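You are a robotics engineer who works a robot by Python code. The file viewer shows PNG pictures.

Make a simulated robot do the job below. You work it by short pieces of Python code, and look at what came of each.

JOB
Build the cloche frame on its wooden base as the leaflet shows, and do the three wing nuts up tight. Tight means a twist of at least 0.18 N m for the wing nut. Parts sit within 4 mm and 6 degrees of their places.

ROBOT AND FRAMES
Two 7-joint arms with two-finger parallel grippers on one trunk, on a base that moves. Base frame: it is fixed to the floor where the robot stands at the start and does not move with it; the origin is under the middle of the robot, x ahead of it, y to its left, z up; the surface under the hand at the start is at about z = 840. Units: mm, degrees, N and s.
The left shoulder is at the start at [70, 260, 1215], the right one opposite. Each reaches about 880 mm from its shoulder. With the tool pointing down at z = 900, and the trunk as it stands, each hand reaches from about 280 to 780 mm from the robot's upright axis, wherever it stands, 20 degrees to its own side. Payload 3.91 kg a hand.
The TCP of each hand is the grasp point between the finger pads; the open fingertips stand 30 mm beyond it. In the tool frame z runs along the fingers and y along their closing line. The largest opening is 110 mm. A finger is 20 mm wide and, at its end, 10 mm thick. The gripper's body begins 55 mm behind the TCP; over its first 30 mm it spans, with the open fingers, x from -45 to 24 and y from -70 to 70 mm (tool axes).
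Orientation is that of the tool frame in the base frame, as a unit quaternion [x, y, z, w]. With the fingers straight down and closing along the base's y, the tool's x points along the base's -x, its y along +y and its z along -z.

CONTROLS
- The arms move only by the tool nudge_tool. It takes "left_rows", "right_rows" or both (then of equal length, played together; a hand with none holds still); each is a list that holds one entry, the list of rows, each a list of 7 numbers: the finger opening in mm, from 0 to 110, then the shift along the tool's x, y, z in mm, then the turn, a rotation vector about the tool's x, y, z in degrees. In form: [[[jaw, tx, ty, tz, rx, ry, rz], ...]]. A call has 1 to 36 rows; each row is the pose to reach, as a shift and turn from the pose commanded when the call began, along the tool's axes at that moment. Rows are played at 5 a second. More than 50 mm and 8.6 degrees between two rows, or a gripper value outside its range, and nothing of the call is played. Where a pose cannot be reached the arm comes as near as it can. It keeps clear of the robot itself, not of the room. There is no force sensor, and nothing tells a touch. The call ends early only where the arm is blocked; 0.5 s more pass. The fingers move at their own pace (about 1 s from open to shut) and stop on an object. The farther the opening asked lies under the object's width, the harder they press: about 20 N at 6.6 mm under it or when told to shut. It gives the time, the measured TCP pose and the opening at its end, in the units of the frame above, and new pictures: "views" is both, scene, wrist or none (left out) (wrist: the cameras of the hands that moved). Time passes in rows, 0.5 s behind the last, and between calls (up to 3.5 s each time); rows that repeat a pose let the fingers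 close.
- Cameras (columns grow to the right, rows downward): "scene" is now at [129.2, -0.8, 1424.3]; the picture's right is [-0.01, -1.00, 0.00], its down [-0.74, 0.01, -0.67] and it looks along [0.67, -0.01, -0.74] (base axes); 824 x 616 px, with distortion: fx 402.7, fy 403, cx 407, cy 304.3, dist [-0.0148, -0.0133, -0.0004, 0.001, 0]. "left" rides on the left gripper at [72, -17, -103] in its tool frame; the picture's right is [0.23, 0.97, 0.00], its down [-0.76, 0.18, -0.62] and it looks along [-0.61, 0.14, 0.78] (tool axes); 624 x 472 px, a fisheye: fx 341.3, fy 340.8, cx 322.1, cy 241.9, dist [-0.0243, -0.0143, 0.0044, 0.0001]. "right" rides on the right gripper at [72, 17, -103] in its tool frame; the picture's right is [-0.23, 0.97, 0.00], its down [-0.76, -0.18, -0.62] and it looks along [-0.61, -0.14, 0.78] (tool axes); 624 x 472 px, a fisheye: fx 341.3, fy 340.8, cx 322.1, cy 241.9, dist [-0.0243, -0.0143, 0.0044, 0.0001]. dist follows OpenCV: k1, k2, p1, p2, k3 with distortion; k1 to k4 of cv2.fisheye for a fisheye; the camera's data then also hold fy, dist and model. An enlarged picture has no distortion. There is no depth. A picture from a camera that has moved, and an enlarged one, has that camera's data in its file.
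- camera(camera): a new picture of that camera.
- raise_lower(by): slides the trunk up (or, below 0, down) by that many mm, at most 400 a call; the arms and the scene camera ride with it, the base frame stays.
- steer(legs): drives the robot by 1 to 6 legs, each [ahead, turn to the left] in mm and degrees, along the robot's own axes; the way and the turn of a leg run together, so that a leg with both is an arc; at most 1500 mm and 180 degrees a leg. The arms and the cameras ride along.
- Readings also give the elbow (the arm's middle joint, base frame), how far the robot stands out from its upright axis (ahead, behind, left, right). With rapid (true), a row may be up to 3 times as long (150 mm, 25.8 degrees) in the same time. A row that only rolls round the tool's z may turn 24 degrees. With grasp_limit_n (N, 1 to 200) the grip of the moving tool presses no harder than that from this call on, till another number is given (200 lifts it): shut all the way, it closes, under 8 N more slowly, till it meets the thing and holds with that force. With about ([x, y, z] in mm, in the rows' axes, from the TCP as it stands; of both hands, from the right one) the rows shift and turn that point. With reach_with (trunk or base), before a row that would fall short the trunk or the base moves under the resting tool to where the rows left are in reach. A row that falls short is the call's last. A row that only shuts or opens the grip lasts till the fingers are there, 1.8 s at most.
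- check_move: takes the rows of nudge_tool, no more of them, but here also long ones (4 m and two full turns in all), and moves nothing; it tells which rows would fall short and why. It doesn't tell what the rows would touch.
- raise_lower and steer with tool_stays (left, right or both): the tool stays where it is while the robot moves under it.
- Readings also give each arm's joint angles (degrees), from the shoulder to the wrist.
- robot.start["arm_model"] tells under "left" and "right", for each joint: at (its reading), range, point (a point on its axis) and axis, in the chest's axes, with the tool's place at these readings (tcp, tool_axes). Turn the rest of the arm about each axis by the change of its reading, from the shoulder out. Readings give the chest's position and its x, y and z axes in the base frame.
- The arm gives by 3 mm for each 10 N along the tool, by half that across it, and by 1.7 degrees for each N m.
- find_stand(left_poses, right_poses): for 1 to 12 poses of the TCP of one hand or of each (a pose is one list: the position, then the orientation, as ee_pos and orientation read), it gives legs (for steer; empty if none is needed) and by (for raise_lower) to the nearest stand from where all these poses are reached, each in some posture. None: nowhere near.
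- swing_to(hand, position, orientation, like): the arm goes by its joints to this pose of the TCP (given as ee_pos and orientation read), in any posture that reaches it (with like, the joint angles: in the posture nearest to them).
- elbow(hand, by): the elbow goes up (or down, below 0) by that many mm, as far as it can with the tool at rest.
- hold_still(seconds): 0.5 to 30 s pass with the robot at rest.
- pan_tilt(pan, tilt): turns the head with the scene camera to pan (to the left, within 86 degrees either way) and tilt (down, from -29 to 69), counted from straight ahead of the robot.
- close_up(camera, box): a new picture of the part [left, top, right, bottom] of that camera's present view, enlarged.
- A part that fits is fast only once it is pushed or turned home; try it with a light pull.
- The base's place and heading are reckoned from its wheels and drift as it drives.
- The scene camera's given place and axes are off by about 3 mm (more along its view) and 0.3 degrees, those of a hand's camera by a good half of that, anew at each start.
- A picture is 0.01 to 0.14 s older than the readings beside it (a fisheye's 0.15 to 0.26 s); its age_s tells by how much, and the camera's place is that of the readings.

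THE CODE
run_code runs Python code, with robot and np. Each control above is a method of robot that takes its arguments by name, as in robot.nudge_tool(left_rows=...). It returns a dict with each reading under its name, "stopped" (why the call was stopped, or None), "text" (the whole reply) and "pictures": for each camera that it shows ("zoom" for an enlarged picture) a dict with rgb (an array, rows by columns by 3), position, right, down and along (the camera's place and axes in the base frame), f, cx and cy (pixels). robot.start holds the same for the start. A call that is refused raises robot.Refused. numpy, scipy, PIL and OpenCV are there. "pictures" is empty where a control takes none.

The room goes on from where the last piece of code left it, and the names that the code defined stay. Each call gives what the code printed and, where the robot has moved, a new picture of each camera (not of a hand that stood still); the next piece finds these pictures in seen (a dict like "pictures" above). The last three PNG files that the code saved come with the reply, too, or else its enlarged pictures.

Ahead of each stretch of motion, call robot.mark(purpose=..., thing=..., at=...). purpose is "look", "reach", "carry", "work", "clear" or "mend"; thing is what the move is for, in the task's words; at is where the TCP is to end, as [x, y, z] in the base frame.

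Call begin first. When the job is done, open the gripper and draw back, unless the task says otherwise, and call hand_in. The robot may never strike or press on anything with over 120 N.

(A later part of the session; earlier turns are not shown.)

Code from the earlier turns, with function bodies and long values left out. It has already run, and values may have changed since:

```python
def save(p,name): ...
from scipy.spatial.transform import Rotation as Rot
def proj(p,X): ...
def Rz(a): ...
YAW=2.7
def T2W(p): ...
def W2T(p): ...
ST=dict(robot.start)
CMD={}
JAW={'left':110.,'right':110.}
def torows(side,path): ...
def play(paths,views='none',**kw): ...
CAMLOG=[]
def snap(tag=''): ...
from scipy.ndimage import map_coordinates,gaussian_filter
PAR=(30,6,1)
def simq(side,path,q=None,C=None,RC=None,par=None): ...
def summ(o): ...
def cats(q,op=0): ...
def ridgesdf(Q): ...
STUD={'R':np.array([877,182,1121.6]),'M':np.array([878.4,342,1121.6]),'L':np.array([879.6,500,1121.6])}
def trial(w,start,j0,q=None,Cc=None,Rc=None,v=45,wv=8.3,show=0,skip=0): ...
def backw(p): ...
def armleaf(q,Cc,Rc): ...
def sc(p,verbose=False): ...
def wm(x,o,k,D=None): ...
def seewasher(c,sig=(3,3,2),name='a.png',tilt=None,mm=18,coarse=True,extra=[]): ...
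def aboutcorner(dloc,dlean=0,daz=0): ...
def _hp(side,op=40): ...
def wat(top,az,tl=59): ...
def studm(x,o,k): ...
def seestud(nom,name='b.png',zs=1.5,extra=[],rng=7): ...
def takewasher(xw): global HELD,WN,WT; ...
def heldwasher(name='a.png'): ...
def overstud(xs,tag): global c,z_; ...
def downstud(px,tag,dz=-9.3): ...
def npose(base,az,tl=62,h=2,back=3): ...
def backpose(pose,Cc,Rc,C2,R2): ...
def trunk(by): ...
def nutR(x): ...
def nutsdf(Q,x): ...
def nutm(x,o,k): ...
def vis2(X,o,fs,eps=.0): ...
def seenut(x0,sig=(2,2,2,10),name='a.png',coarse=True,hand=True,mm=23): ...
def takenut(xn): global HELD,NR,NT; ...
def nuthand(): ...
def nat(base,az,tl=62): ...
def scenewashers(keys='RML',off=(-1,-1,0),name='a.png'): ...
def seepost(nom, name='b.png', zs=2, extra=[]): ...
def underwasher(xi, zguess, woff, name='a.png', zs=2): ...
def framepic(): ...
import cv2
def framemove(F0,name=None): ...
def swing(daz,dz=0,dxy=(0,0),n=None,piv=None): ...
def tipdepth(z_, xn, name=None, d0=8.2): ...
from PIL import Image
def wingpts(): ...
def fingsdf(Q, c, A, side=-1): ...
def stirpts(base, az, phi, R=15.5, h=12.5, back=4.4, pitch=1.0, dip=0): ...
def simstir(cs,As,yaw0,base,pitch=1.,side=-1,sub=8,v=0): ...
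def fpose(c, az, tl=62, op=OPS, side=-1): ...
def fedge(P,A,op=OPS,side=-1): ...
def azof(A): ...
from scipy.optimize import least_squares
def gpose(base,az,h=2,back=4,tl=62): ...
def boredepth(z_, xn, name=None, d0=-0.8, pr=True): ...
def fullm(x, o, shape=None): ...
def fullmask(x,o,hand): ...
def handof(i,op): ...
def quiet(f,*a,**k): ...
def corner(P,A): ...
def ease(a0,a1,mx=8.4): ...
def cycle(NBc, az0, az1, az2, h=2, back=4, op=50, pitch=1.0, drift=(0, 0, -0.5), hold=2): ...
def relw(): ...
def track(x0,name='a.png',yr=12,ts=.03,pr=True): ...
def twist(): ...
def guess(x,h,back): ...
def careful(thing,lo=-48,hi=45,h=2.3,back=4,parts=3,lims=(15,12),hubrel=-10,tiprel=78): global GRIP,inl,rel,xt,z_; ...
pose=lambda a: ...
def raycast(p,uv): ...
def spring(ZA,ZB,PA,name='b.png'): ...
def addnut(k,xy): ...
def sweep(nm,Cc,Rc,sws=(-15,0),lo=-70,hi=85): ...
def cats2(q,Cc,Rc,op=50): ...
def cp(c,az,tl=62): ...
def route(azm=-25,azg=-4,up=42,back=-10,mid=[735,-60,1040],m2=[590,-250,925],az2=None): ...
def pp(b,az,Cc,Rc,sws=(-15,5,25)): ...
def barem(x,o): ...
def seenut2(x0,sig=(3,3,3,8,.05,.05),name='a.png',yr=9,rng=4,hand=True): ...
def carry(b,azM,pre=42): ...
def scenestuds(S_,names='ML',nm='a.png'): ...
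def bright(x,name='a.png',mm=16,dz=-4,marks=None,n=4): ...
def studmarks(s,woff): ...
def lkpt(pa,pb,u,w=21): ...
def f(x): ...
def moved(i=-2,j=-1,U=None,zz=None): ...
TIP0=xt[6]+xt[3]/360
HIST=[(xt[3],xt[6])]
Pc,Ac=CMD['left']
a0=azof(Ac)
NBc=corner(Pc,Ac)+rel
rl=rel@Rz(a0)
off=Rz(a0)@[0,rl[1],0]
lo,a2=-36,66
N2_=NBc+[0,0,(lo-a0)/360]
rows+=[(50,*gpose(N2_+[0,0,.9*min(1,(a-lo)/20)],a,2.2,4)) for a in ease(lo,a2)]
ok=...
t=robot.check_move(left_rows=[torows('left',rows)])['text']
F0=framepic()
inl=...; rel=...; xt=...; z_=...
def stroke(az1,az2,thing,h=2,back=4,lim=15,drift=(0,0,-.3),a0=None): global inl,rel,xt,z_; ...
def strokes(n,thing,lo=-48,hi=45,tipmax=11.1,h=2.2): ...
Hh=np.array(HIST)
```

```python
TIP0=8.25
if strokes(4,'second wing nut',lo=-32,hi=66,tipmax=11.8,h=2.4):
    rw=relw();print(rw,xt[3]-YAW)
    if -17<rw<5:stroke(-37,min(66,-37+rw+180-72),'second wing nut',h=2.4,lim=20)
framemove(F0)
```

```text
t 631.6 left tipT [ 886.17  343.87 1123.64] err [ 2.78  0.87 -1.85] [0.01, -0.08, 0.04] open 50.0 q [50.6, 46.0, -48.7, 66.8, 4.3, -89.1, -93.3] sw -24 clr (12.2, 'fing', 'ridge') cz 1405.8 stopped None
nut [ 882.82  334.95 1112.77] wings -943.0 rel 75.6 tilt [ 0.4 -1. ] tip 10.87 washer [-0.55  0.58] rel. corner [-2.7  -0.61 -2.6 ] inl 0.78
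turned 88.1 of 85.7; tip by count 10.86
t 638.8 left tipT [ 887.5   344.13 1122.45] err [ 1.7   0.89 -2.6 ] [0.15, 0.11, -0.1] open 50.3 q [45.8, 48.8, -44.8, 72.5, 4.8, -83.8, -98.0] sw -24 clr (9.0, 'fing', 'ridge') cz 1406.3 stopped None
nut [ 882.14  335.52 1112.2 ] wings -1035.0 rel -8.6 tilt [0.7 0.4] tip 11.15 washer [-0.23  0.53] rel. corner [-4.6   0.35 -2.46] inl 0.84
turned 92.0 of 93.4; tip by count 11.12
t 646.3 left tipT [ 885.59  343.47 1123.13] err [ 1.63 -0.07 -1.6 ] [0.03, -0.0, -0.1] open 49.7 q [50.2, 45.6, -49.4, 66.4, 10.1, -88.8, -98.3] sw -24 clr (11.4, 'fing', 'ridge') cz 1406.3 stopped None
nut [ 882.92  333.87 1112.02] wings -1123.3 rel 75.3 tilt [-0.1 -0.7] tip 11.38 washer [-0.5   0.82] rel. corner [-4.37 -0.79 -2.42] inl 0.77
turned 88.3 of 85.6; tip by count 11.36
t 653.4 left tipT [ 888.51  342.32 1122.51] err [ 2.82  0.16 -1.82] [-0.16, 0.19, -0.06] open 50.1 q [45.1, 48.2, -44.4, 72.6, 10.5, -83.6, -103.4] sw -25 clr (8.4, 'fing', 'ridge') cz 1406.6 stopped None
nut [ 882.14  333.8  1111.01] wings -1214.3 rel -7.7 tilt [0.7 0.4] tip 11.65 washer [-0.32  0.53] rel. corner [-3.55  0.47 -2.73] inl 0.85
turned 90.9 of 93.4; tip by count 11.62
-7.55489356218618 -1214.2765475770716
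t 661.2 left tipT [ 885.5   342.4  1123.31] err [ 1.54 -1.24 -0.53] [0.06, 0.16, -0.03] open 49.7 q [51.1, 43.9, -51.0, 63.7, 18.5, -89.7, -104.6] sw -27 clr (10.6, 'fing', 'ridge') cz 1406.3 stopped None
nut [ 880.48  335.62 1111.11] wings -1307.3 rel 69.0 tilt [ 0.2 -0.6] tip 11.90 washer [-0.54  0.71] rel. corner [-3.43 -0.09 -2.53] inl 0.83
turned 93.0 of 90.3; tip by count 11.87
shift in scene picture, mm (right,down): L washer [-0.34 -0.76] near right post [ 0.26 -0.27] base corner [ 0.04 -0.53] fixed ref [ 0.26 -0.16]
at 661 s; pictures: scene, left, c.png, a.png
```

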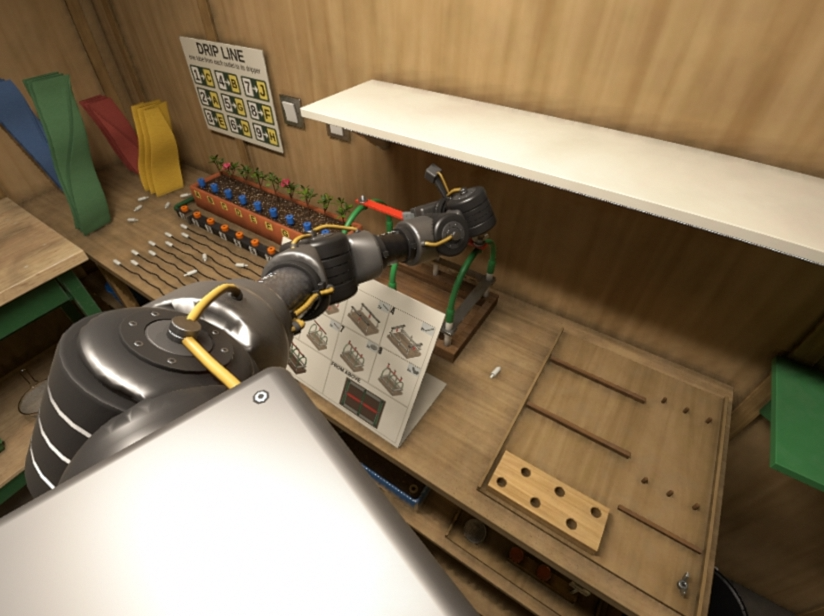

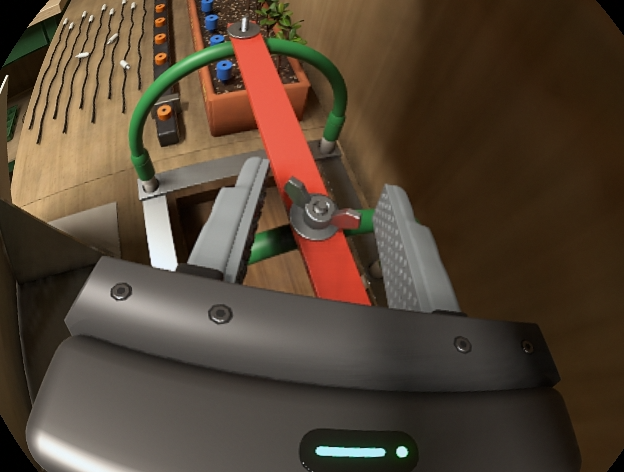

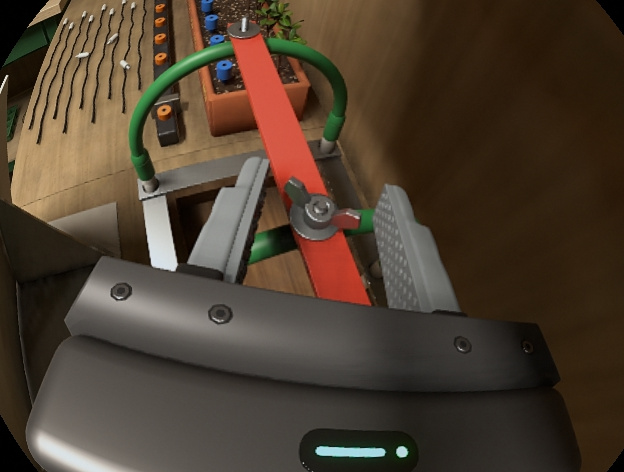

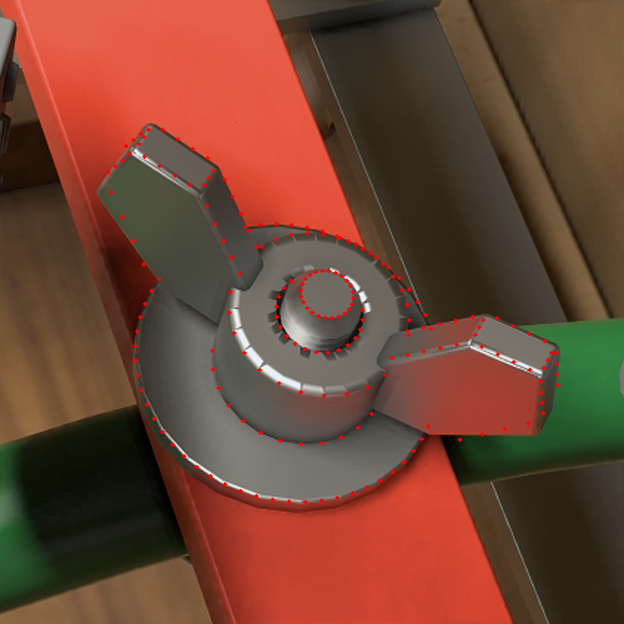

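```python
def finish(thing,a0,first,lo,h=2.4,back=4,step=8,lim=20,goal=.62):
    global xt,inl,z_,GRIP
    NBc=corner(*CMD['left'])+rel;g=gpose(NBc,a0,h,back);pre=[(JAW['left'],*g)]+[(0,*g)]*3;GRIP=(NBc,a0,h,back)
    pose=lambda a:gpose(NBc+[0,0,(a-a0)/360+.3*(a-a0)/90],a,h,back);b0=a0;b1=first
    robot.mark(purpose='work',thing=thing,at=list(map(float,pose(lo)[0])))
    while True:
        az=ease(b0,b1) if b0-b1>20 else b0+(b1-b0)*np.array([.4,.8,1,1])
        rows=pre+[(0,*pose(a)) for a in az];pre=[]
        o_=simq('left',rows,None,None,None,PAR)
        if min(x[2][0] for x in o_)<1.5 or max(x[1] for x in o_)>1:print(summ(o_));return False
        r=quiet(play,{'left':rows},grasp_limit_n=lim)[0]
        if r['stopped']:raise RuntimeError('stopped')
        p=quiet(snap,'part')[0];save(p,'c.png');y0=xt[3];x0=guess(xt,h,back);x0[3]+=b1-b0;x0[6]=TIP0-x0[3]/360
        xt,rel_,inl,z_=track(x0,yr=12);tw=twist();print('  az %.0f open %.1f turned %.1f of %.1f twist %.2f'%(b1,ST['left_opening'],y0-xt[3],b0-b1,tw))
        if tw>goal:return True
        if inl<.65 or (b0-b1<20 and y0-xt[3]<.4*(b0-b1)) or abs(y0-xt[3]-(b0-b1))>9 or b1-step<lo:return False
        b0,b1=b1,b1-(step if tw<.4 else step*.75)
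a0=azof(CMD['left'][1])-4
print(finish('second wing nut',a0,a0-58,-42));framemove(F0)
```

```text
nut [ 881.5   335.14 1112.84] wings -1366.5 rel 72.1 tilt [ 0.2 -0.4] tip 12.00 washer [0.11 0.57] rel. corner [-5.12  0.3  -2.15] inl 0.81
  az 1 open 35.7 turned 59.2 of 58.0 twist -0.05
nut [ 881.22  335.58 1112.18] wings -1374.5 rel 72.1 tilt [ 0.1 -0.5] tip 12.04 washer [0.08 0.56] rel. corner [-5.04  0.3  -2.11] inl 0.84
  az -7 open 35.7 turned 8.0 of 8.0 twist 0.05
nut [ 880.26  335.72 1111.11] wings -1382.3 rel 72.1 tilt [ 0.2 -0.1] tip 12.05 washer [0.07 0.58] rel. corner [-5.13  0.31 -2.1 ] inl 0.79
  az -15 open 35.7 turned 7.8 of 8.0 twist 0.21
nut [ 881.11  335.14 1111.3 ] wings -1390.2 rel 72.1 tilt [-0.1 -0.4] tip 12.08 washer [0.08 0.58] rel. corner [-5.09  0.25 -2.17] inl 0.81
  az -23 open 35.7 turned 7.9 of 8.0 twist 0.23
nut [ 881.47  336.06 1111.48] wings -1398.1 rel 72.2 tilt [ 0.  -0.3] tip 12.07 washer [0.05 0.56] rel. corner [-5.04  0.28 -2.23] inl 0.84
  az -31 open 35.7 turned 7.8 of 8.0 twist 0.34
nut [ 881.14  337.05 1111.38] wings -1405.5 rel 72.7 tilt [ 0.2 -0.4] tip 12.11 washer [0.   0.58] rel. corner [-4.99  0.26 -2.36] inl 0.86
  az -39 open 35.7 turned 7.4 of 8.0 twist 0.39
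False
shift in scene picture, mm (right,down): L washer [nan nan] near right post [-0.24  0.04] base corner [ 0.14 -0.06] fixed ref [-0.17  0.08]
at 669 s; pictures: scene, left, c.png, a.png
```

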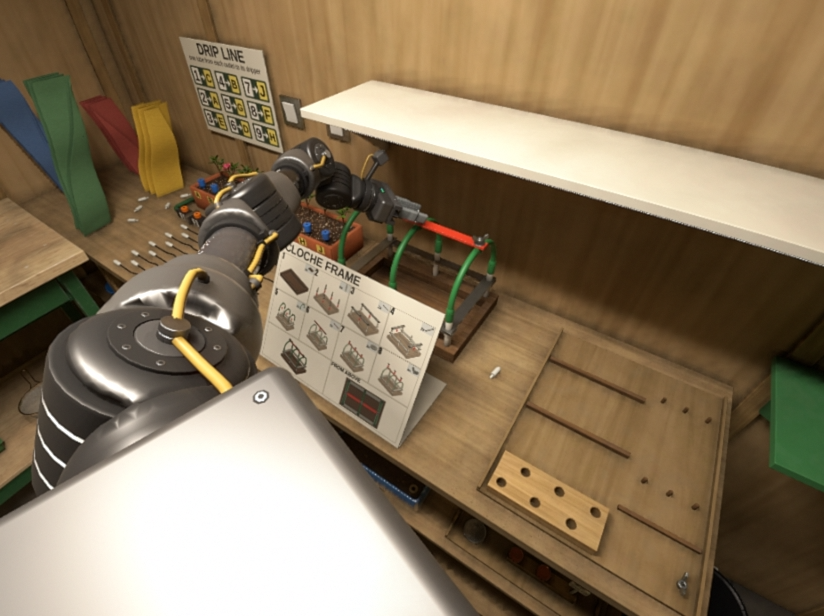

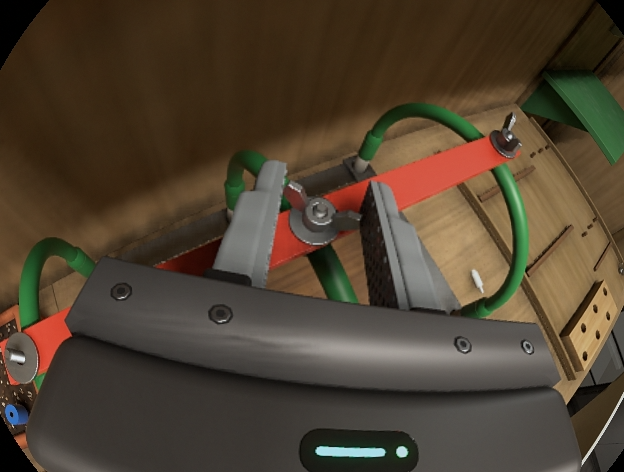

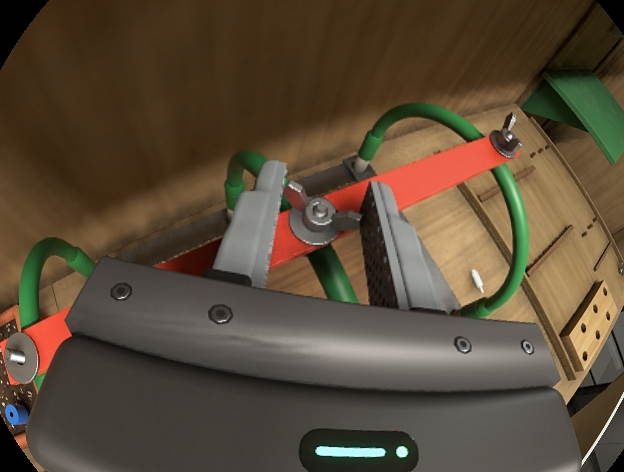

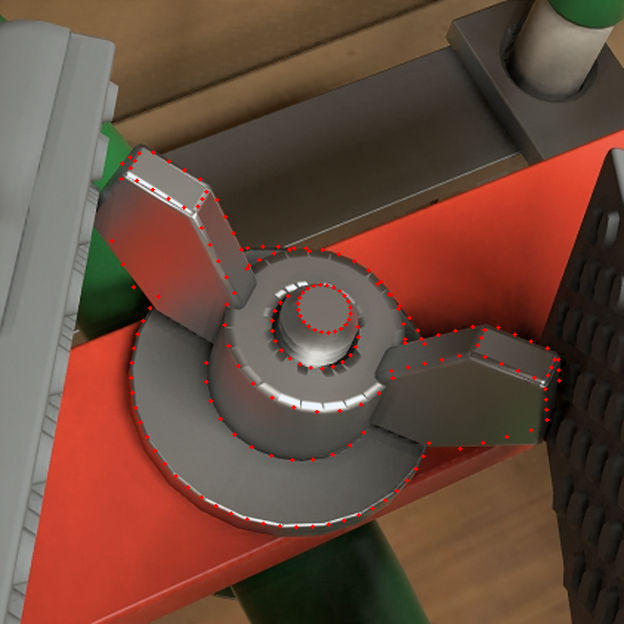

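```python
PA=CAMLOG[-1];ZA=[robot.camera(camera='left')['pictures']['left'] for _ in range(3)]
r=play({'left':[(50,*CMD['left']),(50,*CMD['left'])]})
p=snap('released');ZB=[robot.camera(camera='left')['pictures']['left'] for _ in range(3)];print('twist',twist())
xr,rel,inl,z_=track(guess(xt,2.4,5),yr=6);framemove(F0);spring(ZA,ZB,PA)
```

```text
t 670.3 left tipT [ 892.5   330.1  1120.21] err [ 3.12  1.02 -2.91] [0.11, -0.07, -0.09] open 49.6 q [57.1, 59.2, -37.7, 28.8, -56.9, 27.6, -150.9] sw 11 clr (3.9, 'fing', 'ridge') cz 1405.6 stopped None
cam-cmd [ 1.78  0.85 -1.75] [-0.02 -0.07 -0.19] cam-meas [-1.34 -0.17  1.15] [-0.13 -0.01 -0.09]
twist -0.14101670943444988
nut [ 879.47  337.73 1110.95] wings -1406.0 rel 72.7 tilt [-0.4 -0.1] tip 12.15 washer [0.02 0.65] rel. corner [-7.9  -0.07 -1.48] inl 0.79
shift in scene picture, mm (right,down): L washer [nan nan] near right post [-0.01  0.44] base corner [-0.3  -0.02] fixed ref [0.09 0.27]
n 115 med 0.37 hand moved [ 0.62 -0.46 -0.63] turned [0.261, 0.201, -1.071] sd [0.158, 0.165, 0.164, 0.014, 0.021, 0.009]
twist by the spring-back 0.63 N m; less the side force: 0.64
at 670 s; pictures: scene, left, a.png, b.png
```

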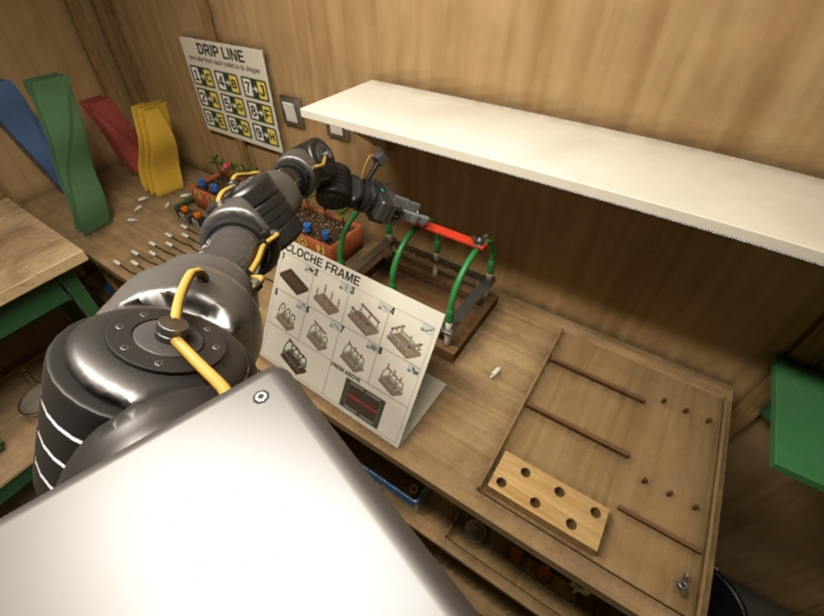

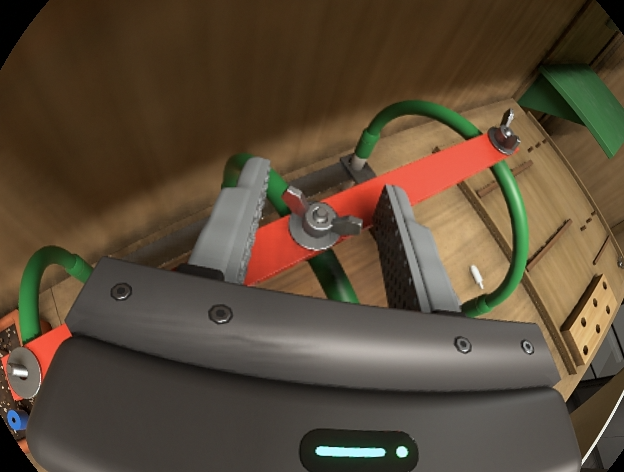

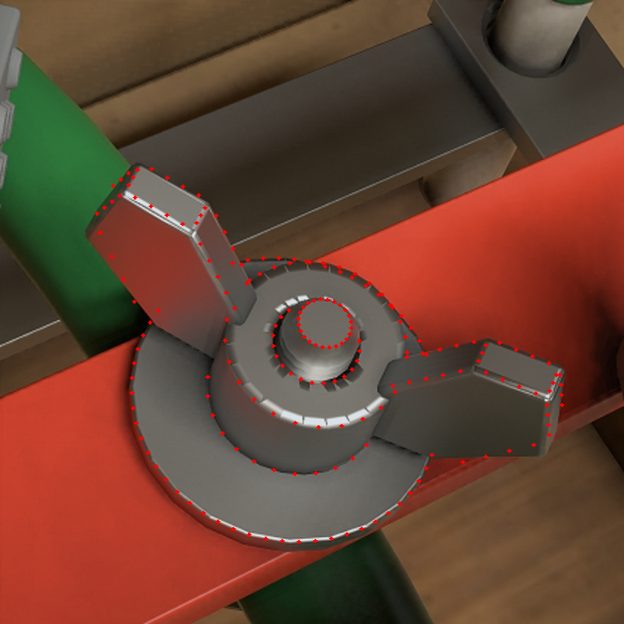

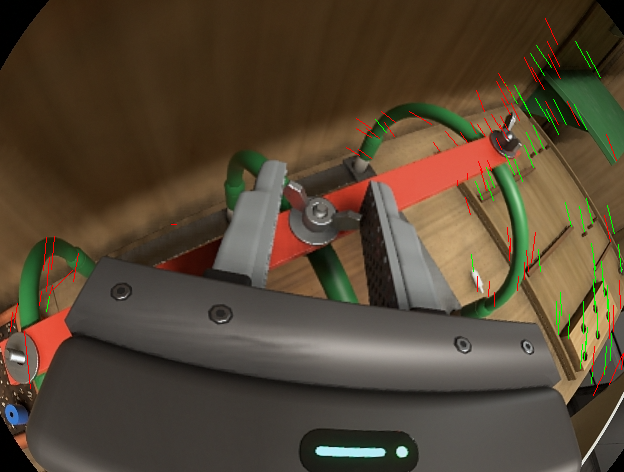

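```python
def spring(ZA,ZB,PA,name='b.png'):
    g=lambda L:np.mean([cv2.cvtColor(p['rgb'],cv2.COLOR_RGB2GRAY).astype(np.float32) for p in L],0)
    def hp(a):a=np.log(a+6);a=cv2.GaussianBlur(a,(0,0),.7)-cv2.GaussianBlur(a,(0,0),5);return np.clip(128+a*500,0,255).astype(np.uint8)
    a,b=hp(g(ZA)),hp(g(ZB));p=ZA[0];m=np.full(a.shape,255,np.uint8)
    cv2.fillPoly(m,[np.array([[30,472],[55,320],[95,245],[165,250],[225,145],[410,170],[480,305],[545,312],[590,400],[595,472]])],0)
    yy,xx=np.mgrid[:472,:624];m[np.hypot(xx-322,yy-242)>325]=0
    pts=[STUD['R']+(STUD['L']-STUD['R'])*t-[0,0,10] for t in np.linspace(-.1,1.1,60)]+[STUD[k]+[106*np.sin(t),0,-135+106*np.cos(t)] for k in'RML' for t in np.linspace(-1.57,1.57,50)]+[STUD[k]+[106*s,0,-135-d] for k in'RML' for s in(-1,1) for d in range(0,110,6)]
    for c in pts:
        c=T2W(c);v=c-p['position']
        if v@np.array(p['along'])>10:u=proj(p,c);cv2.circle(m,(int(u[0]),int(u[1])),int(8+341*17/np.linalg.norm(v)),0,-1)
    u=cv2.goodFeaturesToTrack(a,500,.02,6,mask=m,blockSize=7);v,ok,_=cv2.calcOpticalFlowPyrLK(a,b,u,None,winSize=(15,15),maxLevel=2);w,ok2,_=cv2.calcOpticalFlowPyrLK(b,a,v,None,winSize=(15,15),maxLevel=2)
    k=(ok.ravel()&ok2.ravel()).astype(bool)&(np.linalg.norm(w-u,axis=2).ravel()<.15);u=u[k,0].astype(float);v=v[k,0].astype(float);X,far=raycast(p,u);P=PA[1]
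    def f(x):
        R=Rot.from_rotvec(np.radians(x[3:])).as_matrix();return np.r_[(proj(p,(X-P-x[:3])@R+P)-v).ravel(),x[:3]*.1]
    s=least_squares(f,np.zeros(6),loss='cauchy',f_scale=.15);sd=np.sqrt(np.diag(np.linalg.inv(s.jac.T@s.jac)))*.15;e=np.hypot(*s.fun[:-3].reshape(-1,2).T)
    im=p['rgb'].copy()
    for a_,b_,e_ in zip(u,v,e):cv2.line(im,tuple(int(t) for t in a_),tuple(int(t) for t in a_+(b_-a_)*4),(0,255,0) if e_<.3 else (255,0,0),1)
    Image.fromarray(im).save(name)
    print('n',len(u),'med %.2f'%np.median(e),'hand moved',W2T(s.x[:3]),'turned',s.x[3:].round(3).tolist(),'sd',sd.round(3).tolist(),'-> %.2f N m'%(-s.x[5]/1.7));return s.x
spring([PA[-1]],ZA,PA,'a.png');spring(ZA,ZB,PA)
ZC=[robot.camera(camera='left')['pictures']['left'] for _ in range(3)];spring(ZB,ZC,CAMLOG[-1],'a.png');print([z.get('age_s') for z in ZA+ZB+ZC],robot.camera(camera='left')['text'][:400])
```

```text
n 96 med 0.02 hand moved [-0.04 -0.01  0.01] turned [0.0, -0.003, 0.001] sd [0.086, 0.087, 0.106, 0.008, 0.01, 0.005] -> -0.00 N m
n 71 med 0.18 hand moved [ 0.04 -0.61 -0.82] turned [0.259, 0.197, -1.035] sd [0.23, 0.264, 0.31, 0.017, 0.024, 0.016] -> 0.61 N m
n 94 med 0.01 hand moved [ 0.   -0.02  0.02] turned [0.002, 0.0, -0.001] sd [0.085, 0.081, 0.099, 0.007, 0.009, 0.005] -> 0.00 N m
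[0.184, 0.184, 0.184, 0.189, 0.189, 0.189, 0.189, 0.189, 0.189] taken
at 670 s; pictures: b.png, a.png
```

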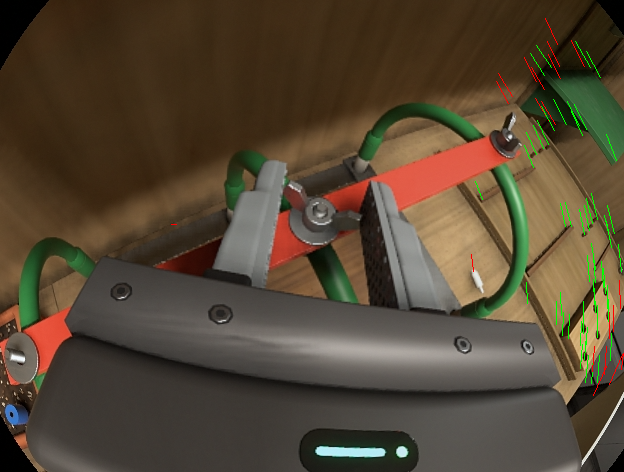

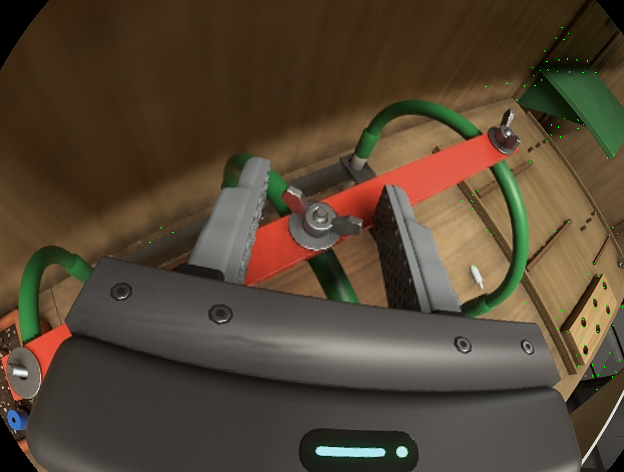

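```python
def relpose(ia,ib):
    # true motion of the hand between two logged pictures, from the fixed background
    A_,B_=CAMLOG[ia],CAMLOG[ib];pa,pb=A_[-1],B_[-1]
    def hp(p):a=np.log(cv2.cvtColor(p['rgb'],cv2.COLOR_RGB2GRAY).astype(np.float32)+6);a=cv2.GaussianBlur(a,(0,0),.7)-cv2.GaussianBlur(a,(0,0),5);return np.clip(128+a*500,0,255).astype(np.uint8)
    def mask(p):
        m=np.full((472,624),255,np.uint8);cv2.fillPoly(m,[np.array([[30,472],[55,320],[95,245],[165,250],[225,145],[410,170],[480,305],[545,312],[590,400],[595,472]])],0)
        yy,xx=np.mgrid[:472,:624];m[np.hypot(xx-322,yy-242)>325]=0;m[:8]=0;m[:,:8]=0;m[:,-8:]=0
        pts=[STUD['R']+(STUD['L']-STUD['R'])*t-[0,0,10] for t in np.linspace(-.1,1.1,60)]+[STUD[k]+[106*np.sin(t),0,-135+106*np.cos(t)] for k in'RML' for t in np.linspace(-1.57,1.57,50)]+[STUD[k]+[106*s,0,-135-d] for k in'RML' for s in(-1,1) for d in range(0,110,6)]
        for c in pts:
            c=T2W(c);v=c-p['position']
            if v@np.array(p['along'])>10:u=proj(p,c);cv2.circle(m,(int(u[0]),int(u[1])),int(8+341*17/np.linalg.norm(v)),0,-1)
        return m
    yy,xx=np.mgrid[:472:4,:624:4];uv=np.c_[xx.ravel(),yy.ravel()].astype(float);uv0=uv.copy();r_=np.hypot(*(uv-[322,242]).T);uv=np.where((r_>340)[:,None],[322,242]+(uv-[322,242])*(340/np.maximum(r_,1))[:,None],uv)
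    Xg,_=raycast(pa,uv);mp=(proj(pb,Xg)-uv).reshape(*xx.shape,2).astype(np.float32);Y,Xx=np.mgrid[:472,:624].astype(np.float32)
    fl=np.dstack([map_coordinates(mp[...,c],[Y/4,Xx/4],order=1,mode='nearest') for c in(0,1)]);mx,my=Xx+fl[...,0],Y+fl[...,1]
    a=hp(pa);b=cv2.remap(hp(pb),mx,my,cv2.INTER_CUBIC);m=mask(pa)&cv2.remap(mask(pb),mx,my,cv2.INTER_NEAREST)
    u=cv2.goodFeaturesToTrack(a,500,.02,6,mask=m,blockSize=7);v,ok,_=cv2.calcOpticalFlowPyrLK(a,b,u,None,winSize=(15,15),maxLevel=1);w,ok2,_=cv2.calcOpticalFlowPyrLK(b,a,v,None,winSize=(15,15),maxLevel=1)
    k=(ok.ravel()&ok2.ravel()).astype(bool)&(np.linalg.norm(w-u,axis=2).ravel()<.2);u=u[k,0].astype(float);v=v[k,0].astype(float)
    v=v+np.c_[[map_coordinates(fl[...,c],[v[:,1],v[:,0]],order=1,mode='nearest') for c in(0,1)]].T;X,_=raycast(pa,u);P=B_[1]
    f=lambda x:np.r_[(proj(pb,(X-P-x[:3])@Rot.from_rotvec(np.radians(x[3:])).as_matrix()+P)-v).ravel(),x[:3]*.1]
    s=least_squares(f,np.zeros(6),loss='cauchy',f_scale=.2);e=np.hypot(*s.fun[:-3].reshape(-1,2).T)
    Ab=Rot.from_rotvec(np.radians(s.x[3:])).as_matrix()@B_[2];yaw=lambda A1,A2:np.degrees(Rot.from_matrix(A1@A2.T).as_rotvec())[2]
    return yaw(Ab,A_[2])-yaw(B_[4],A_[4]),len(u),np.median(e),s.x
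n=len(CAMLOG);print([c[0] for c in CAMLOG[-8:]]);tot=0
for i in range(n-7,n-1):
    d,k,e,x=relpose(i,i+1);tot+=d;print('az %.0f -> %.0f: twist change %.2f sum %.2f (n %d med %.2f)'%(azof(CAMLOG[i][4]),azof(CAMLOG[i+1][4]),d,tot,k,e),x.round(2))
```

```text
['stroke', 'part', 'part', 'part', 'part', 'part', 'part', 'released']
az 1 -> -7: twist change 0.41 sum 0.41 (n 10 med 0.12) [-0.81 -1.51  0.97  0.31 -0.2   0.29]
az -7 -> -15: twist change 0.02 sum 0.43 (n 9 med 0.21) [-0.61 -0.42  2.26 -0.09 -0.41 -0.13]
az -15 -> -23: twist change 0.23 sum 0.66 (n 23 med 0.17) [-1.5   0.36  2.24  0.35  0.27  0.2 ]
az -23 -> -31: twist change -0.58 sum 0.08 (n 39 med 0.25) [-0.9  -0.3   1.1   0.05 -0.19 -0.66]
az -31 -> -39: twist change 0.24 sum 0.32 (n 53 med 0.25) [-1.22 -0.99  0.9  -0.09 -0.27  0.22]
az -39 -> -39: twist change -1.05 sum -0.73 (n 70 med 0.16) [-0.47  0.03  0.4   0.27  0.23 -0.52]
at 670 s; pictures: none, as the robot has not moved
```

```python
NBc=corner(*CMD['left'])+rel;a0=-36;pose=lambda a:gpose(NBc,a,2.2,4)
rows=[(50,*pose(a0-1)),(50,*pose(a0))]+[(0,*pose(a0))]*3+[(0,*pose(a)) for a in(-38,-40,-41.5,-42,-42,-42,-42,-42,-42)]
for par in(PAR,'th'):
    o_=simq('left',rows,None,None,None,par);print(summ(o_),o_[-1][0].round(),cats(o_[-1][0],36))
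t=robot.check_move(left_rows=[torows('left',rows)])['text'];print(t)
```

```text
7fing/ridge e0 j7:21 dq10 sw20 [  62.   61.  -54.   29.  -52.   38. -145.] arm 47/shelf fing 7/ridge body 39/ridge cam 14/lamp
7fing/ridge e0 j7:20 dq11 sw24 [  63.   60.  -53.   26.  -54.   38. -148.] arm 47/shelf fing 7/ridge body 39/ridge cam 14/lamp
every row is in reach
at 670 s; pictures: scene
```

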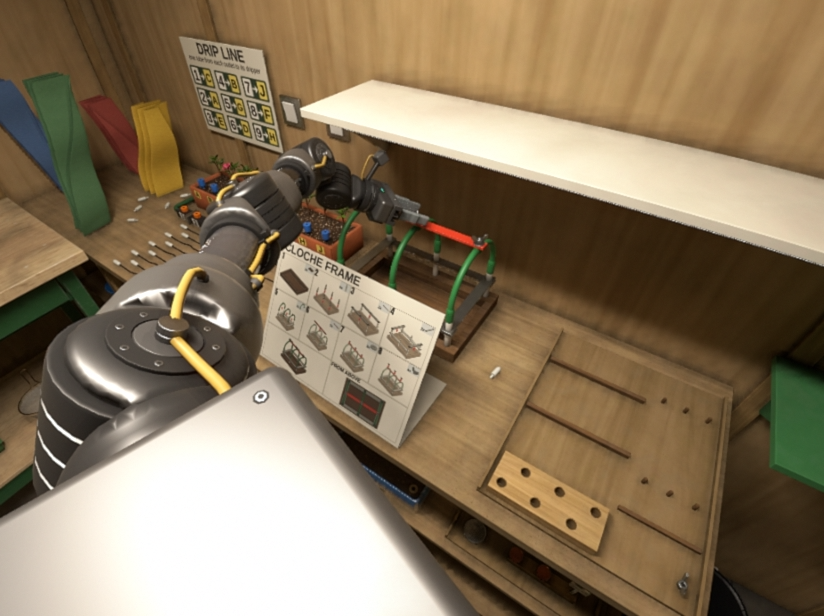

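```python
rows=[(50,*pose(a0-1)),(50,*pose(a0))]+[(0,*pose(a0))]*3+[(0,*pose(a)) for a in(-37.5,-39,-40.5,-41,-41)]
robot.mark(purpose='work',thing='second wing nut',at=list(map(float,rows[-1][1])))
r=play({'left':rows},grasp_limit_n=20)
p=snap('check a');P0_=CAMLOG[-1];Z0=[p];print('twist',twist());x0=guess(xr,2.2,4);x0[3]-=3;xa,_,inl,z_=track(x0,yr=6)
r=play({'left':[rows[-1]]*3})
p=snap('check b');PA=CAMLOG[-1];ZA=[p,robot.camera(camera='left')['pictures']['left']];print('twist',twist());xb,_,inl,z_=track(guess(xa,2.2,4),yr=3)
r=play({'left':[(50,*CMD['left'])]*2})
p=snap('check c');ZB=[p,robot.camera(camera='left')['pictures']['left']];print('twist',twist());xr,rel,inl,z_=track(guess(xb,2.2,4),yr=3)
print('lag');spring(Z0,ZA,P0_,'c.png');print('spring-back');spring(ZA,ZB,PA);framemove(F0)
```

```text
t 673.0 left tipT [ 888.39  331.43 1121.32] err [ 2.2   0.18 -2.53] [0.05, -0.05, 0.33] open 35.1 q [62.0, 59.9, -52.0, 27.2, -52.6, 36.9, -146.3] sw 22 clr (7.4, 'fing', 'ridge') cz 1406.3 stopped None
cam-cmd [ 3.08  1.2  -1.55] [ 0.02 -0.01  0.32] cam-meas [0.88 1.01 0.98] [-0.03  0.03 -0.01]
twist 0.3248349186866155
nut [ 880.84  338.58 1110.77] wings -1409.7 rel 71.0 tilt [ 0.2 -0.4] tip 12.12 washer [0.01 0.58] rel. corner [-4.26  0.27 -2.56] inl 0.86
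t 673.6 left tipT [ 887.89  331.29 1121.25] err [ 1.8   0.1  -2.53] [0.12, 0.09, 0.1] open 35.1 q [62.1, 60.0, -52.3, 27.2, -52.6, 37.0, -146.3] sw 22 clr (7.4, 'fing', 'ridge') cz 1406.4 stopped None
cam-cmd [ 2.73  1.15 -1.61] [0.07 0.01 0.19] cam-meas [0.93 1.04 0.92] [-0.05 -0.09  0.09]
twist 0.14720949388332377
nut [ 880.54  338.45 1110.69] wings -1410.0 rel 70.8 tilt [ 0.  -0.6] tip 12.12 washer [-0.02  0.57] rel. corner [-4.15  0.27 -2.56] inl 0.85
t 674.6 left tipT [ 888.82  331.95 1120.05] err [ 2.73  0.76 -3.73] [0.12, 0.09, 0.1] open 50.3 q [61.8, 60.0, -51.9, 27.4, -52.6, 36.8, -146.4] sw 22 clr (6.2, 'fing', 'ridge') cz 1406.3 stopped None
cam-cmd [ 2.32 -0.79 -0.62] [-0.03  0.01 -0.05] cam-meas [-0.41 -1.55  3.11] [-0.15 -0.08 -0.15]
twist 0.024913136574040238
nut [ 879.81  336.13 1112.79] wings -1411.1 rel 70.0 tilt [-0.5 -0.1] tip 12.13 washer [0.05 0.65] rel. corner [-4.15 -0.14 -1.47] inl 0.79
lag
n 81 med 0.17 hand moved [-0.33  0.74  0.2 ] turned [0.266, 0.17, -0.649] sd [0.155, 0.126, 0.154, 0.012, 0.018, 0.011] -> 0.38 N m
spring-back
n 102 med 0.17 hand moved [-0.1  -0.13 -0.54] turned [0.068, -0.013, -0.012] sd [0.148, 0.16, 0.206, 0.012, 0.018, 0.009] -> 0.01 N m
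shift in scene picture, mm (right,down): L washer [11.99 -7.93] near right post [ 0.04 -0.57] base corner [ 0.02 -0.8 ] fixed ref [ 0.24 -0.46]
at 675 s; pictures: scene, a.png, c.png, b.png
```

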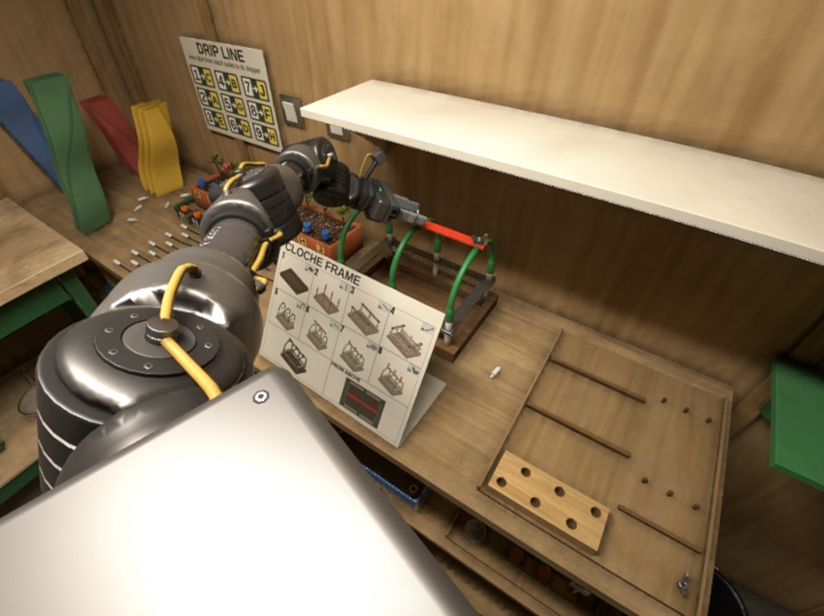

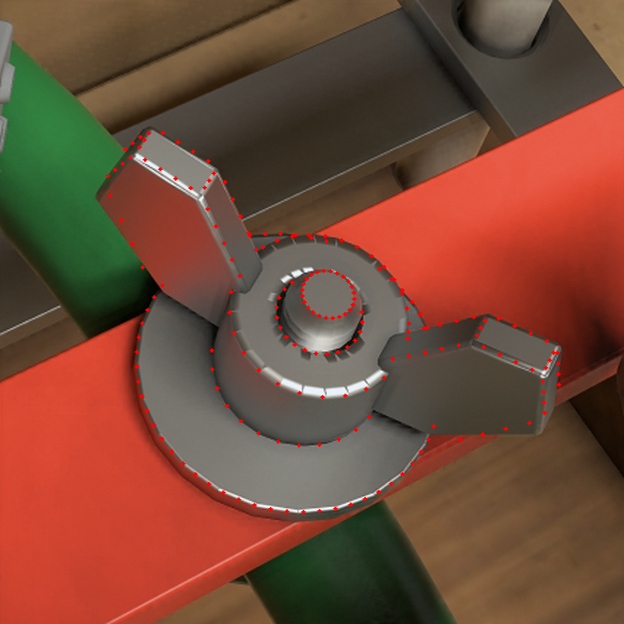

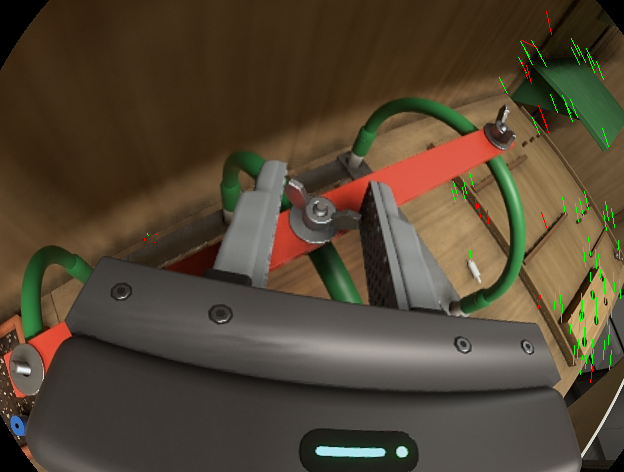

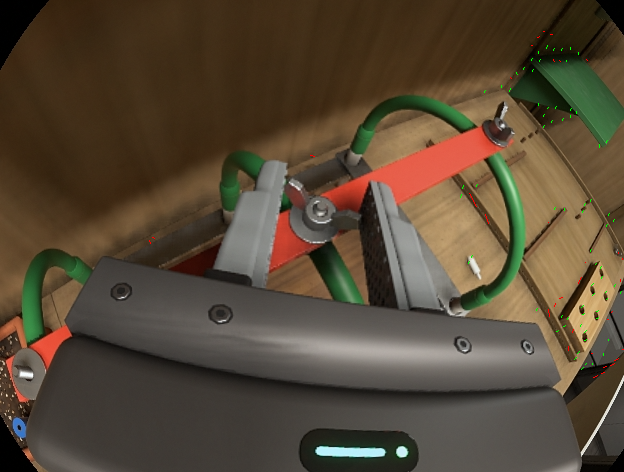

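```python
pa,pb,pc=[CAMLOG[i][-1] for i in(-3,-2,-1)]
U=np.array([[296,189],[352,217],[320,212],[500,133],[25,375],[345,160],[228,218],[460,307]],float)
for nm,(p1,p2) in(('a-b',(pa,pb)),('b-c',(pb,pc))):
    V=lkpt(p1,p2,U,w=11);print(nm,(V-U).round(2).tolist())
print([ (round(azof(c[4]),1)) for c in CAMLOG[-12:]])
# rel. angle of the nut in the grip over the tightening steps, by its wing tips in the picture
ref=CAMLOG[-10][-1];U2=np.array([[296,189],[352,217]],float)
for c in CAMLOG[-10:-4]:
    V=lkpt(ref,c[-1],U2,w=9);d=V[1]-V[0];print(c[0],round(azof(c[4]),1),(V-U2).round(2).tolist(),'%.2f'%np.degrees(np.arctan2(d[1],d[0])))
im=np.hstack([cv2.resize(p_['rgb'][160:270,265:385],None,fx=5,fy=5,interpolation=cv2.INTER_CUBIC) for p_ in(pa,pb)]);Image.fromarray(im).save('a.png')
```

```text
a-b [[0.01, 0.11], [0.16, 0.05], [0.01, -0.01], [-1.38, -3.14], [2.45, 4.6], [-1.76, -3.14], [-0.41, 0.58], [0.24, -3.26]]
b-c [[-25.06, -13.41], [9.05, 2.38], [1.33, -1.25], [0.72, -1.64], [-0.42, 1.79], [0.31, -0.63], [-23.51, -5.63], [-0.62, -2.18]]
[np.float64(53.3), np.float64(63.4), np.float64(1.4), np.float64(-6.6), np.float64(-14.6), np.float64(-22.6), np.float64(-30.6), np.float64(-38.6), np.float64(-38.6), np.float64(-41.0), np.float64(-41.0), np.float64(-41.0)]
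part 1.4 [[0.0, 0.0], [0.0, 0.0]] 26.57
part -6.6 [[0.62, 0.36], [0.58, 0.08]] 26.35
part -14.6 [[0.63, 0.28], [0.1, -0.04]] 26.53
part -22.6 [[0.7, 0.17], [0.04, -0.03]] 26.68
part -30.6 [[0.65, 0.09], [0.5, -0.2]] 26.39
part -38.6 [[3.21, 1.59], [2.2, 0.15]] 25.78
at 675 s; pictures: a.png
```

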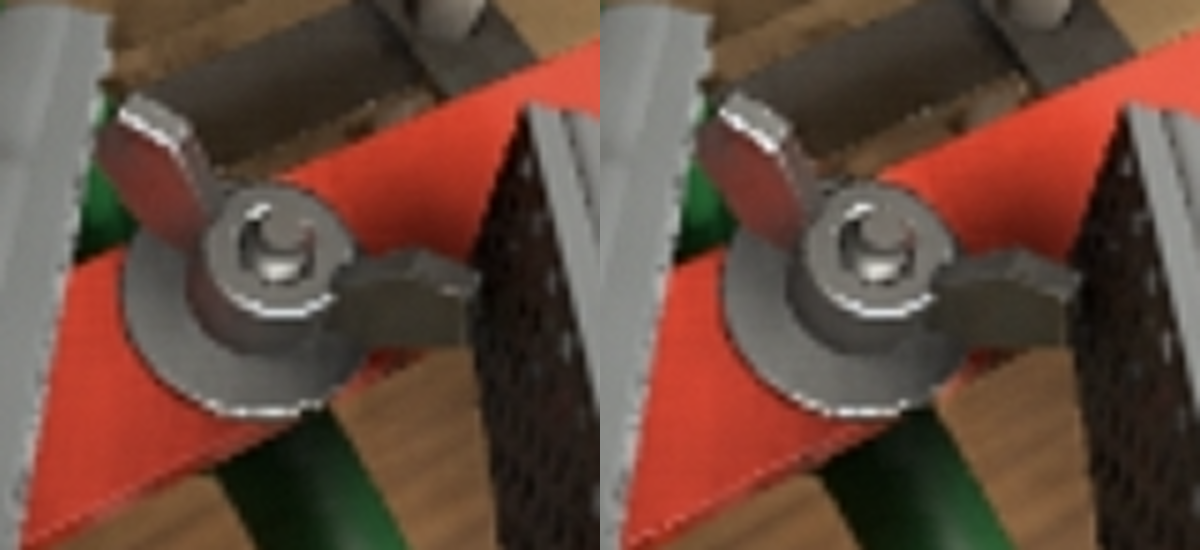

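```python
xt=xr.copy();NBc=corner(*CMD['left'])+rel;a2=(xt[3]-YAW)%180+10;print(a2)
rows=[(50,*gpose(NBc+[0,0,.3*(a+41)/80],a,2.4,4)) for a in ease(-41,a2)]
r=play({'left':rows});p=quiet(snap,'stroke')[0];xt,rel,inl,z_=track(guess(xt,2.4,4),yr=6)
def steps(thing,lo,h=2.4,back=4,step=17,lim=20,a0=None,slipstop=5,hold=1):
    global xt,inl,z_,GRIP,POSE,AZ
    NBc=corner(*CMD['left'])+rel;a0=azof(CMD['left'][1]) if a0 is None else a0;g=gpose(NBc,a0,h,back);pre=[(JAW['left'],*g)]+[(0,*g)]*3;GRIP=(NBc,a0,h,back)
    POSE=lambda a:gpose(NBc+[0,0,(a-a0)/360+.3*(a-a0)/90],a,h,back);AZ=a0;rw=(xt[3]-YAW-a0+45)%180-45
    robot.mark(purpose='work',thing=thing,at=list(map(float,POSE(lo)[0])))
    while AZ>lo+1:
        s=more(min(step,AZ-lo),lim,pre,hold);pre=[]
        if abs(s-rw)>slipstop or inl<.65:return 'slip'
    return 'end'
def more(d,lim=20,pre=[],hold=1):
    global xt,inl,z_,AZ
    n=int(np.ceil(d/7));rows=pre+[(0,*POSE(a)) for a in list(np.linspace(AZ,AZ-d+.8,n+1)[1:])+[AZ-d]*(1+hold)]
    o_=simq('left',rows,None,None,None,PAR)
    if min(x[2][0] for x in o_)<1.5 or max(x[1] for x in o_)>1:print(summ(o_));raise RuntimeError('not clear')
    r=quiet(play,{'left':rows},grasp_limit_n=lim)[0]
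    if r['stopped']:raise RuntimeError('stopped')
    AZ-=d;p=quiet(snap,'part')[0];save(p,'c.png');y0=xt[3];x0=guess(xt,*GRIP[2:]);x0[3]-=d*.6;x0[6]=TIP0-x0[3]/360
    xt,rel_,inl,z_=track(x0,yr=15);print('  az %.0f open %.1f turned %.1f of %.1f twist %.2f'%(AZ,ST['left_opening'],y0-xt[3],d,twist()));return relw()
print(steps('second wing nut',-30));framemove(F0)
```

```text
38.9001008251596
t 677.4 left tipT [ 885.31  345.19 1123.78] err [ 0.56  1.21 -1.16] [-0.28, 0.16, -0.32] open 50.3 q [32.5, 50.6, -27.4, 81.8, 5.3, -71.9, -112.6] sw -30 clr (9.0, 'fing', 'ridge') cz 1406.5 stopped None
nut [ 880.2   334.52 1112.7 ] wings -1409.3 rel -8.0 tilt [ 0.2 -0. ] tip 12.16 washer [0.09 0.54] rel. corner [-3.51 -3.12 -2.42] inl 0.85
nut [ 881.11  336.11 1110.9 ] wings -1410.7 rel 7.3 tilt [ 0.1 -0.3] tip 12.12 washer [-0.05  0.56] rel. corner [-4.58  0.18 -3.75] inl 0.86
  az 22 open 12.8 turned 1.5 of 17.0 twist 0.13
slip
shift in scene picture, mm (right,down): L washer [-0.32 -0.37] near right post [0.06 0.13] base corner [-0.23 -0.01] fixed ref [0.15 0.1 ]
at 680 s; pictures: scene, left, c.png, a.png
```

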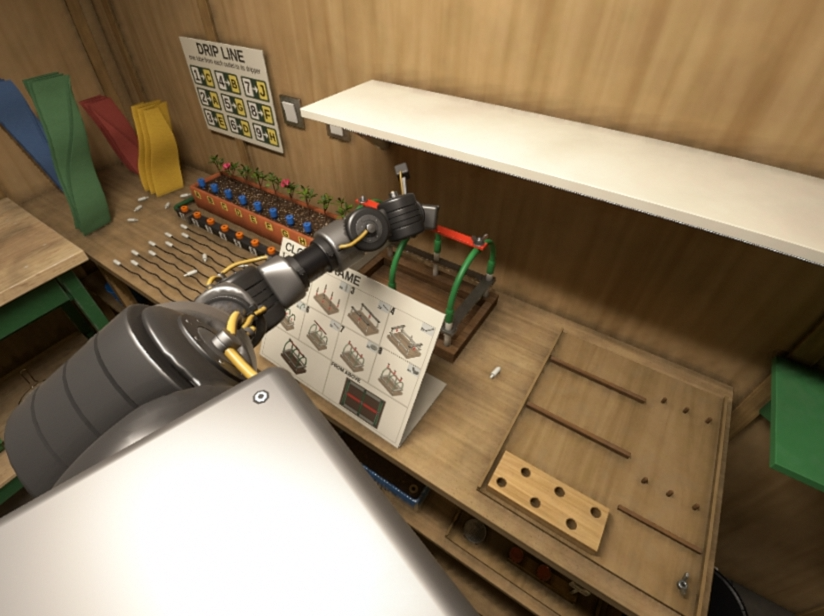

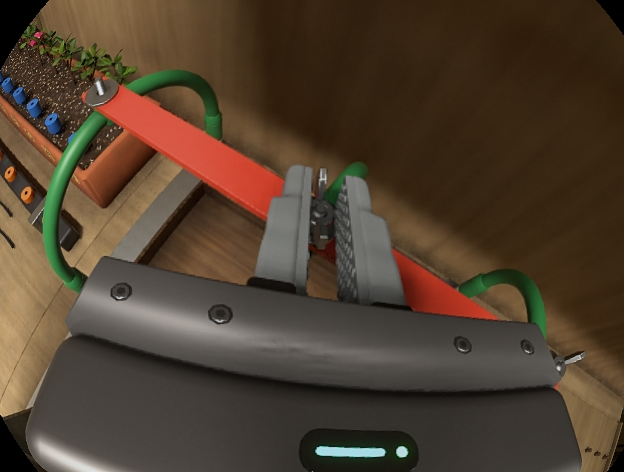

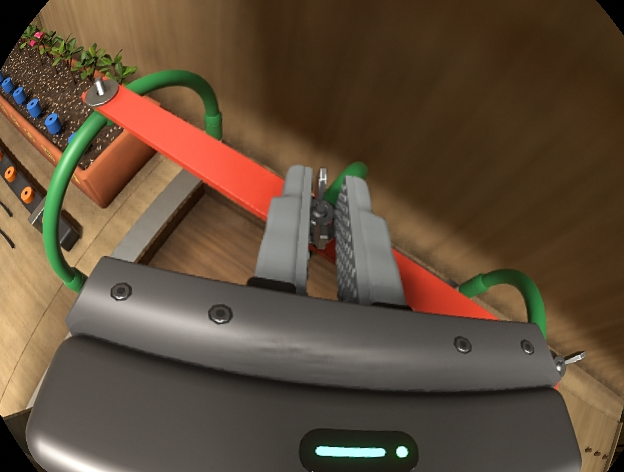

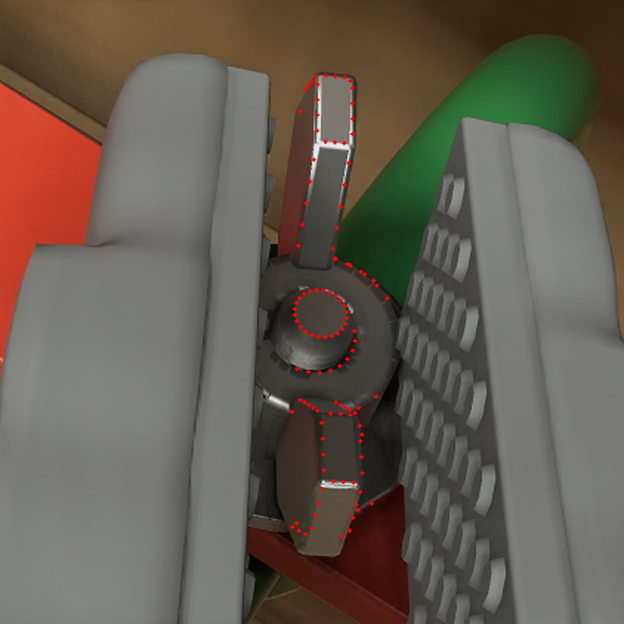

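```python
more(9,hold=2);framemove(F0)
for i in range(3):
    more(5,hold=2);framemove(F0)
    if ST['left_opening']>13.4:break
```

```text
nut [ 879.75  333.82 1110.01] wings -1410.4 rel 16.7 tilt [-0.4 -0.5] tip 12.11 washer [0.06 0.99] rel. corner [-4.71  0.05 -3.82] inl 0.82
  az 13 open 12.5 turned -0.4 of 9.0 twist 0.05
shift in scene picture, mm (right,down): L washer [-0.98 -2.99] near right post [-0.11  0.18] base corner [-0.11  0.06] fixed ref [0.08 0.06]
nut [ 880.89  334.37 1112.06] wings -1412.5 rel 19.1 tilt [-0.4 -0.3] tip 12.13 washer [0.09 1.11] rel. corner [-5.19  0.23 -3.44] inl 0.79
  az 8 open 12.8 turned 2.1 of 5.0 twist 0.38
shift in scene picture, mm (right,down): L washer [-1.22  0.1 ] near right post [-0.35  0.12] base corner [-0.41  0.37] fixed ref [-0.12 -0.03]
nut [ 879.42  335.28 1112.18] wings -1416.6 rel 19.8 tilt [-1.   0.1] tip 12.15 washer [0.28 1.23] rel. corner [-6.08  0.45 -2.2 ] inl 0.78
  az 3 open 13.2 turned 4.1 of 5.0 twist 0.46
shift in scene picture, mm (right,down): L washer [ 0.88 -0.56] near right post [0.02 0.18] base corner [0.15 0.27] fixed ref [0.21 0.05]
nut [ 880.92  335.41 1111.65] wings -1420.4 rel 21.1 tilt [-0.6 -0.4] tip 12.13 washer [0.2  0.91] rel. corner [-5.16  0.49 -3.56] inl 0.83
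  az -2 open 13.4 turned 3.8 of 5.0 twist 0.50
shift in scene picture, mm (right,down): L washer [3.14 1.64] near right post [-0.04  0.84] base corner [0.12 0.86] fixed ref [0.11 0.52]
at 684 s; pictures: scene, left, c.png, a.png
```

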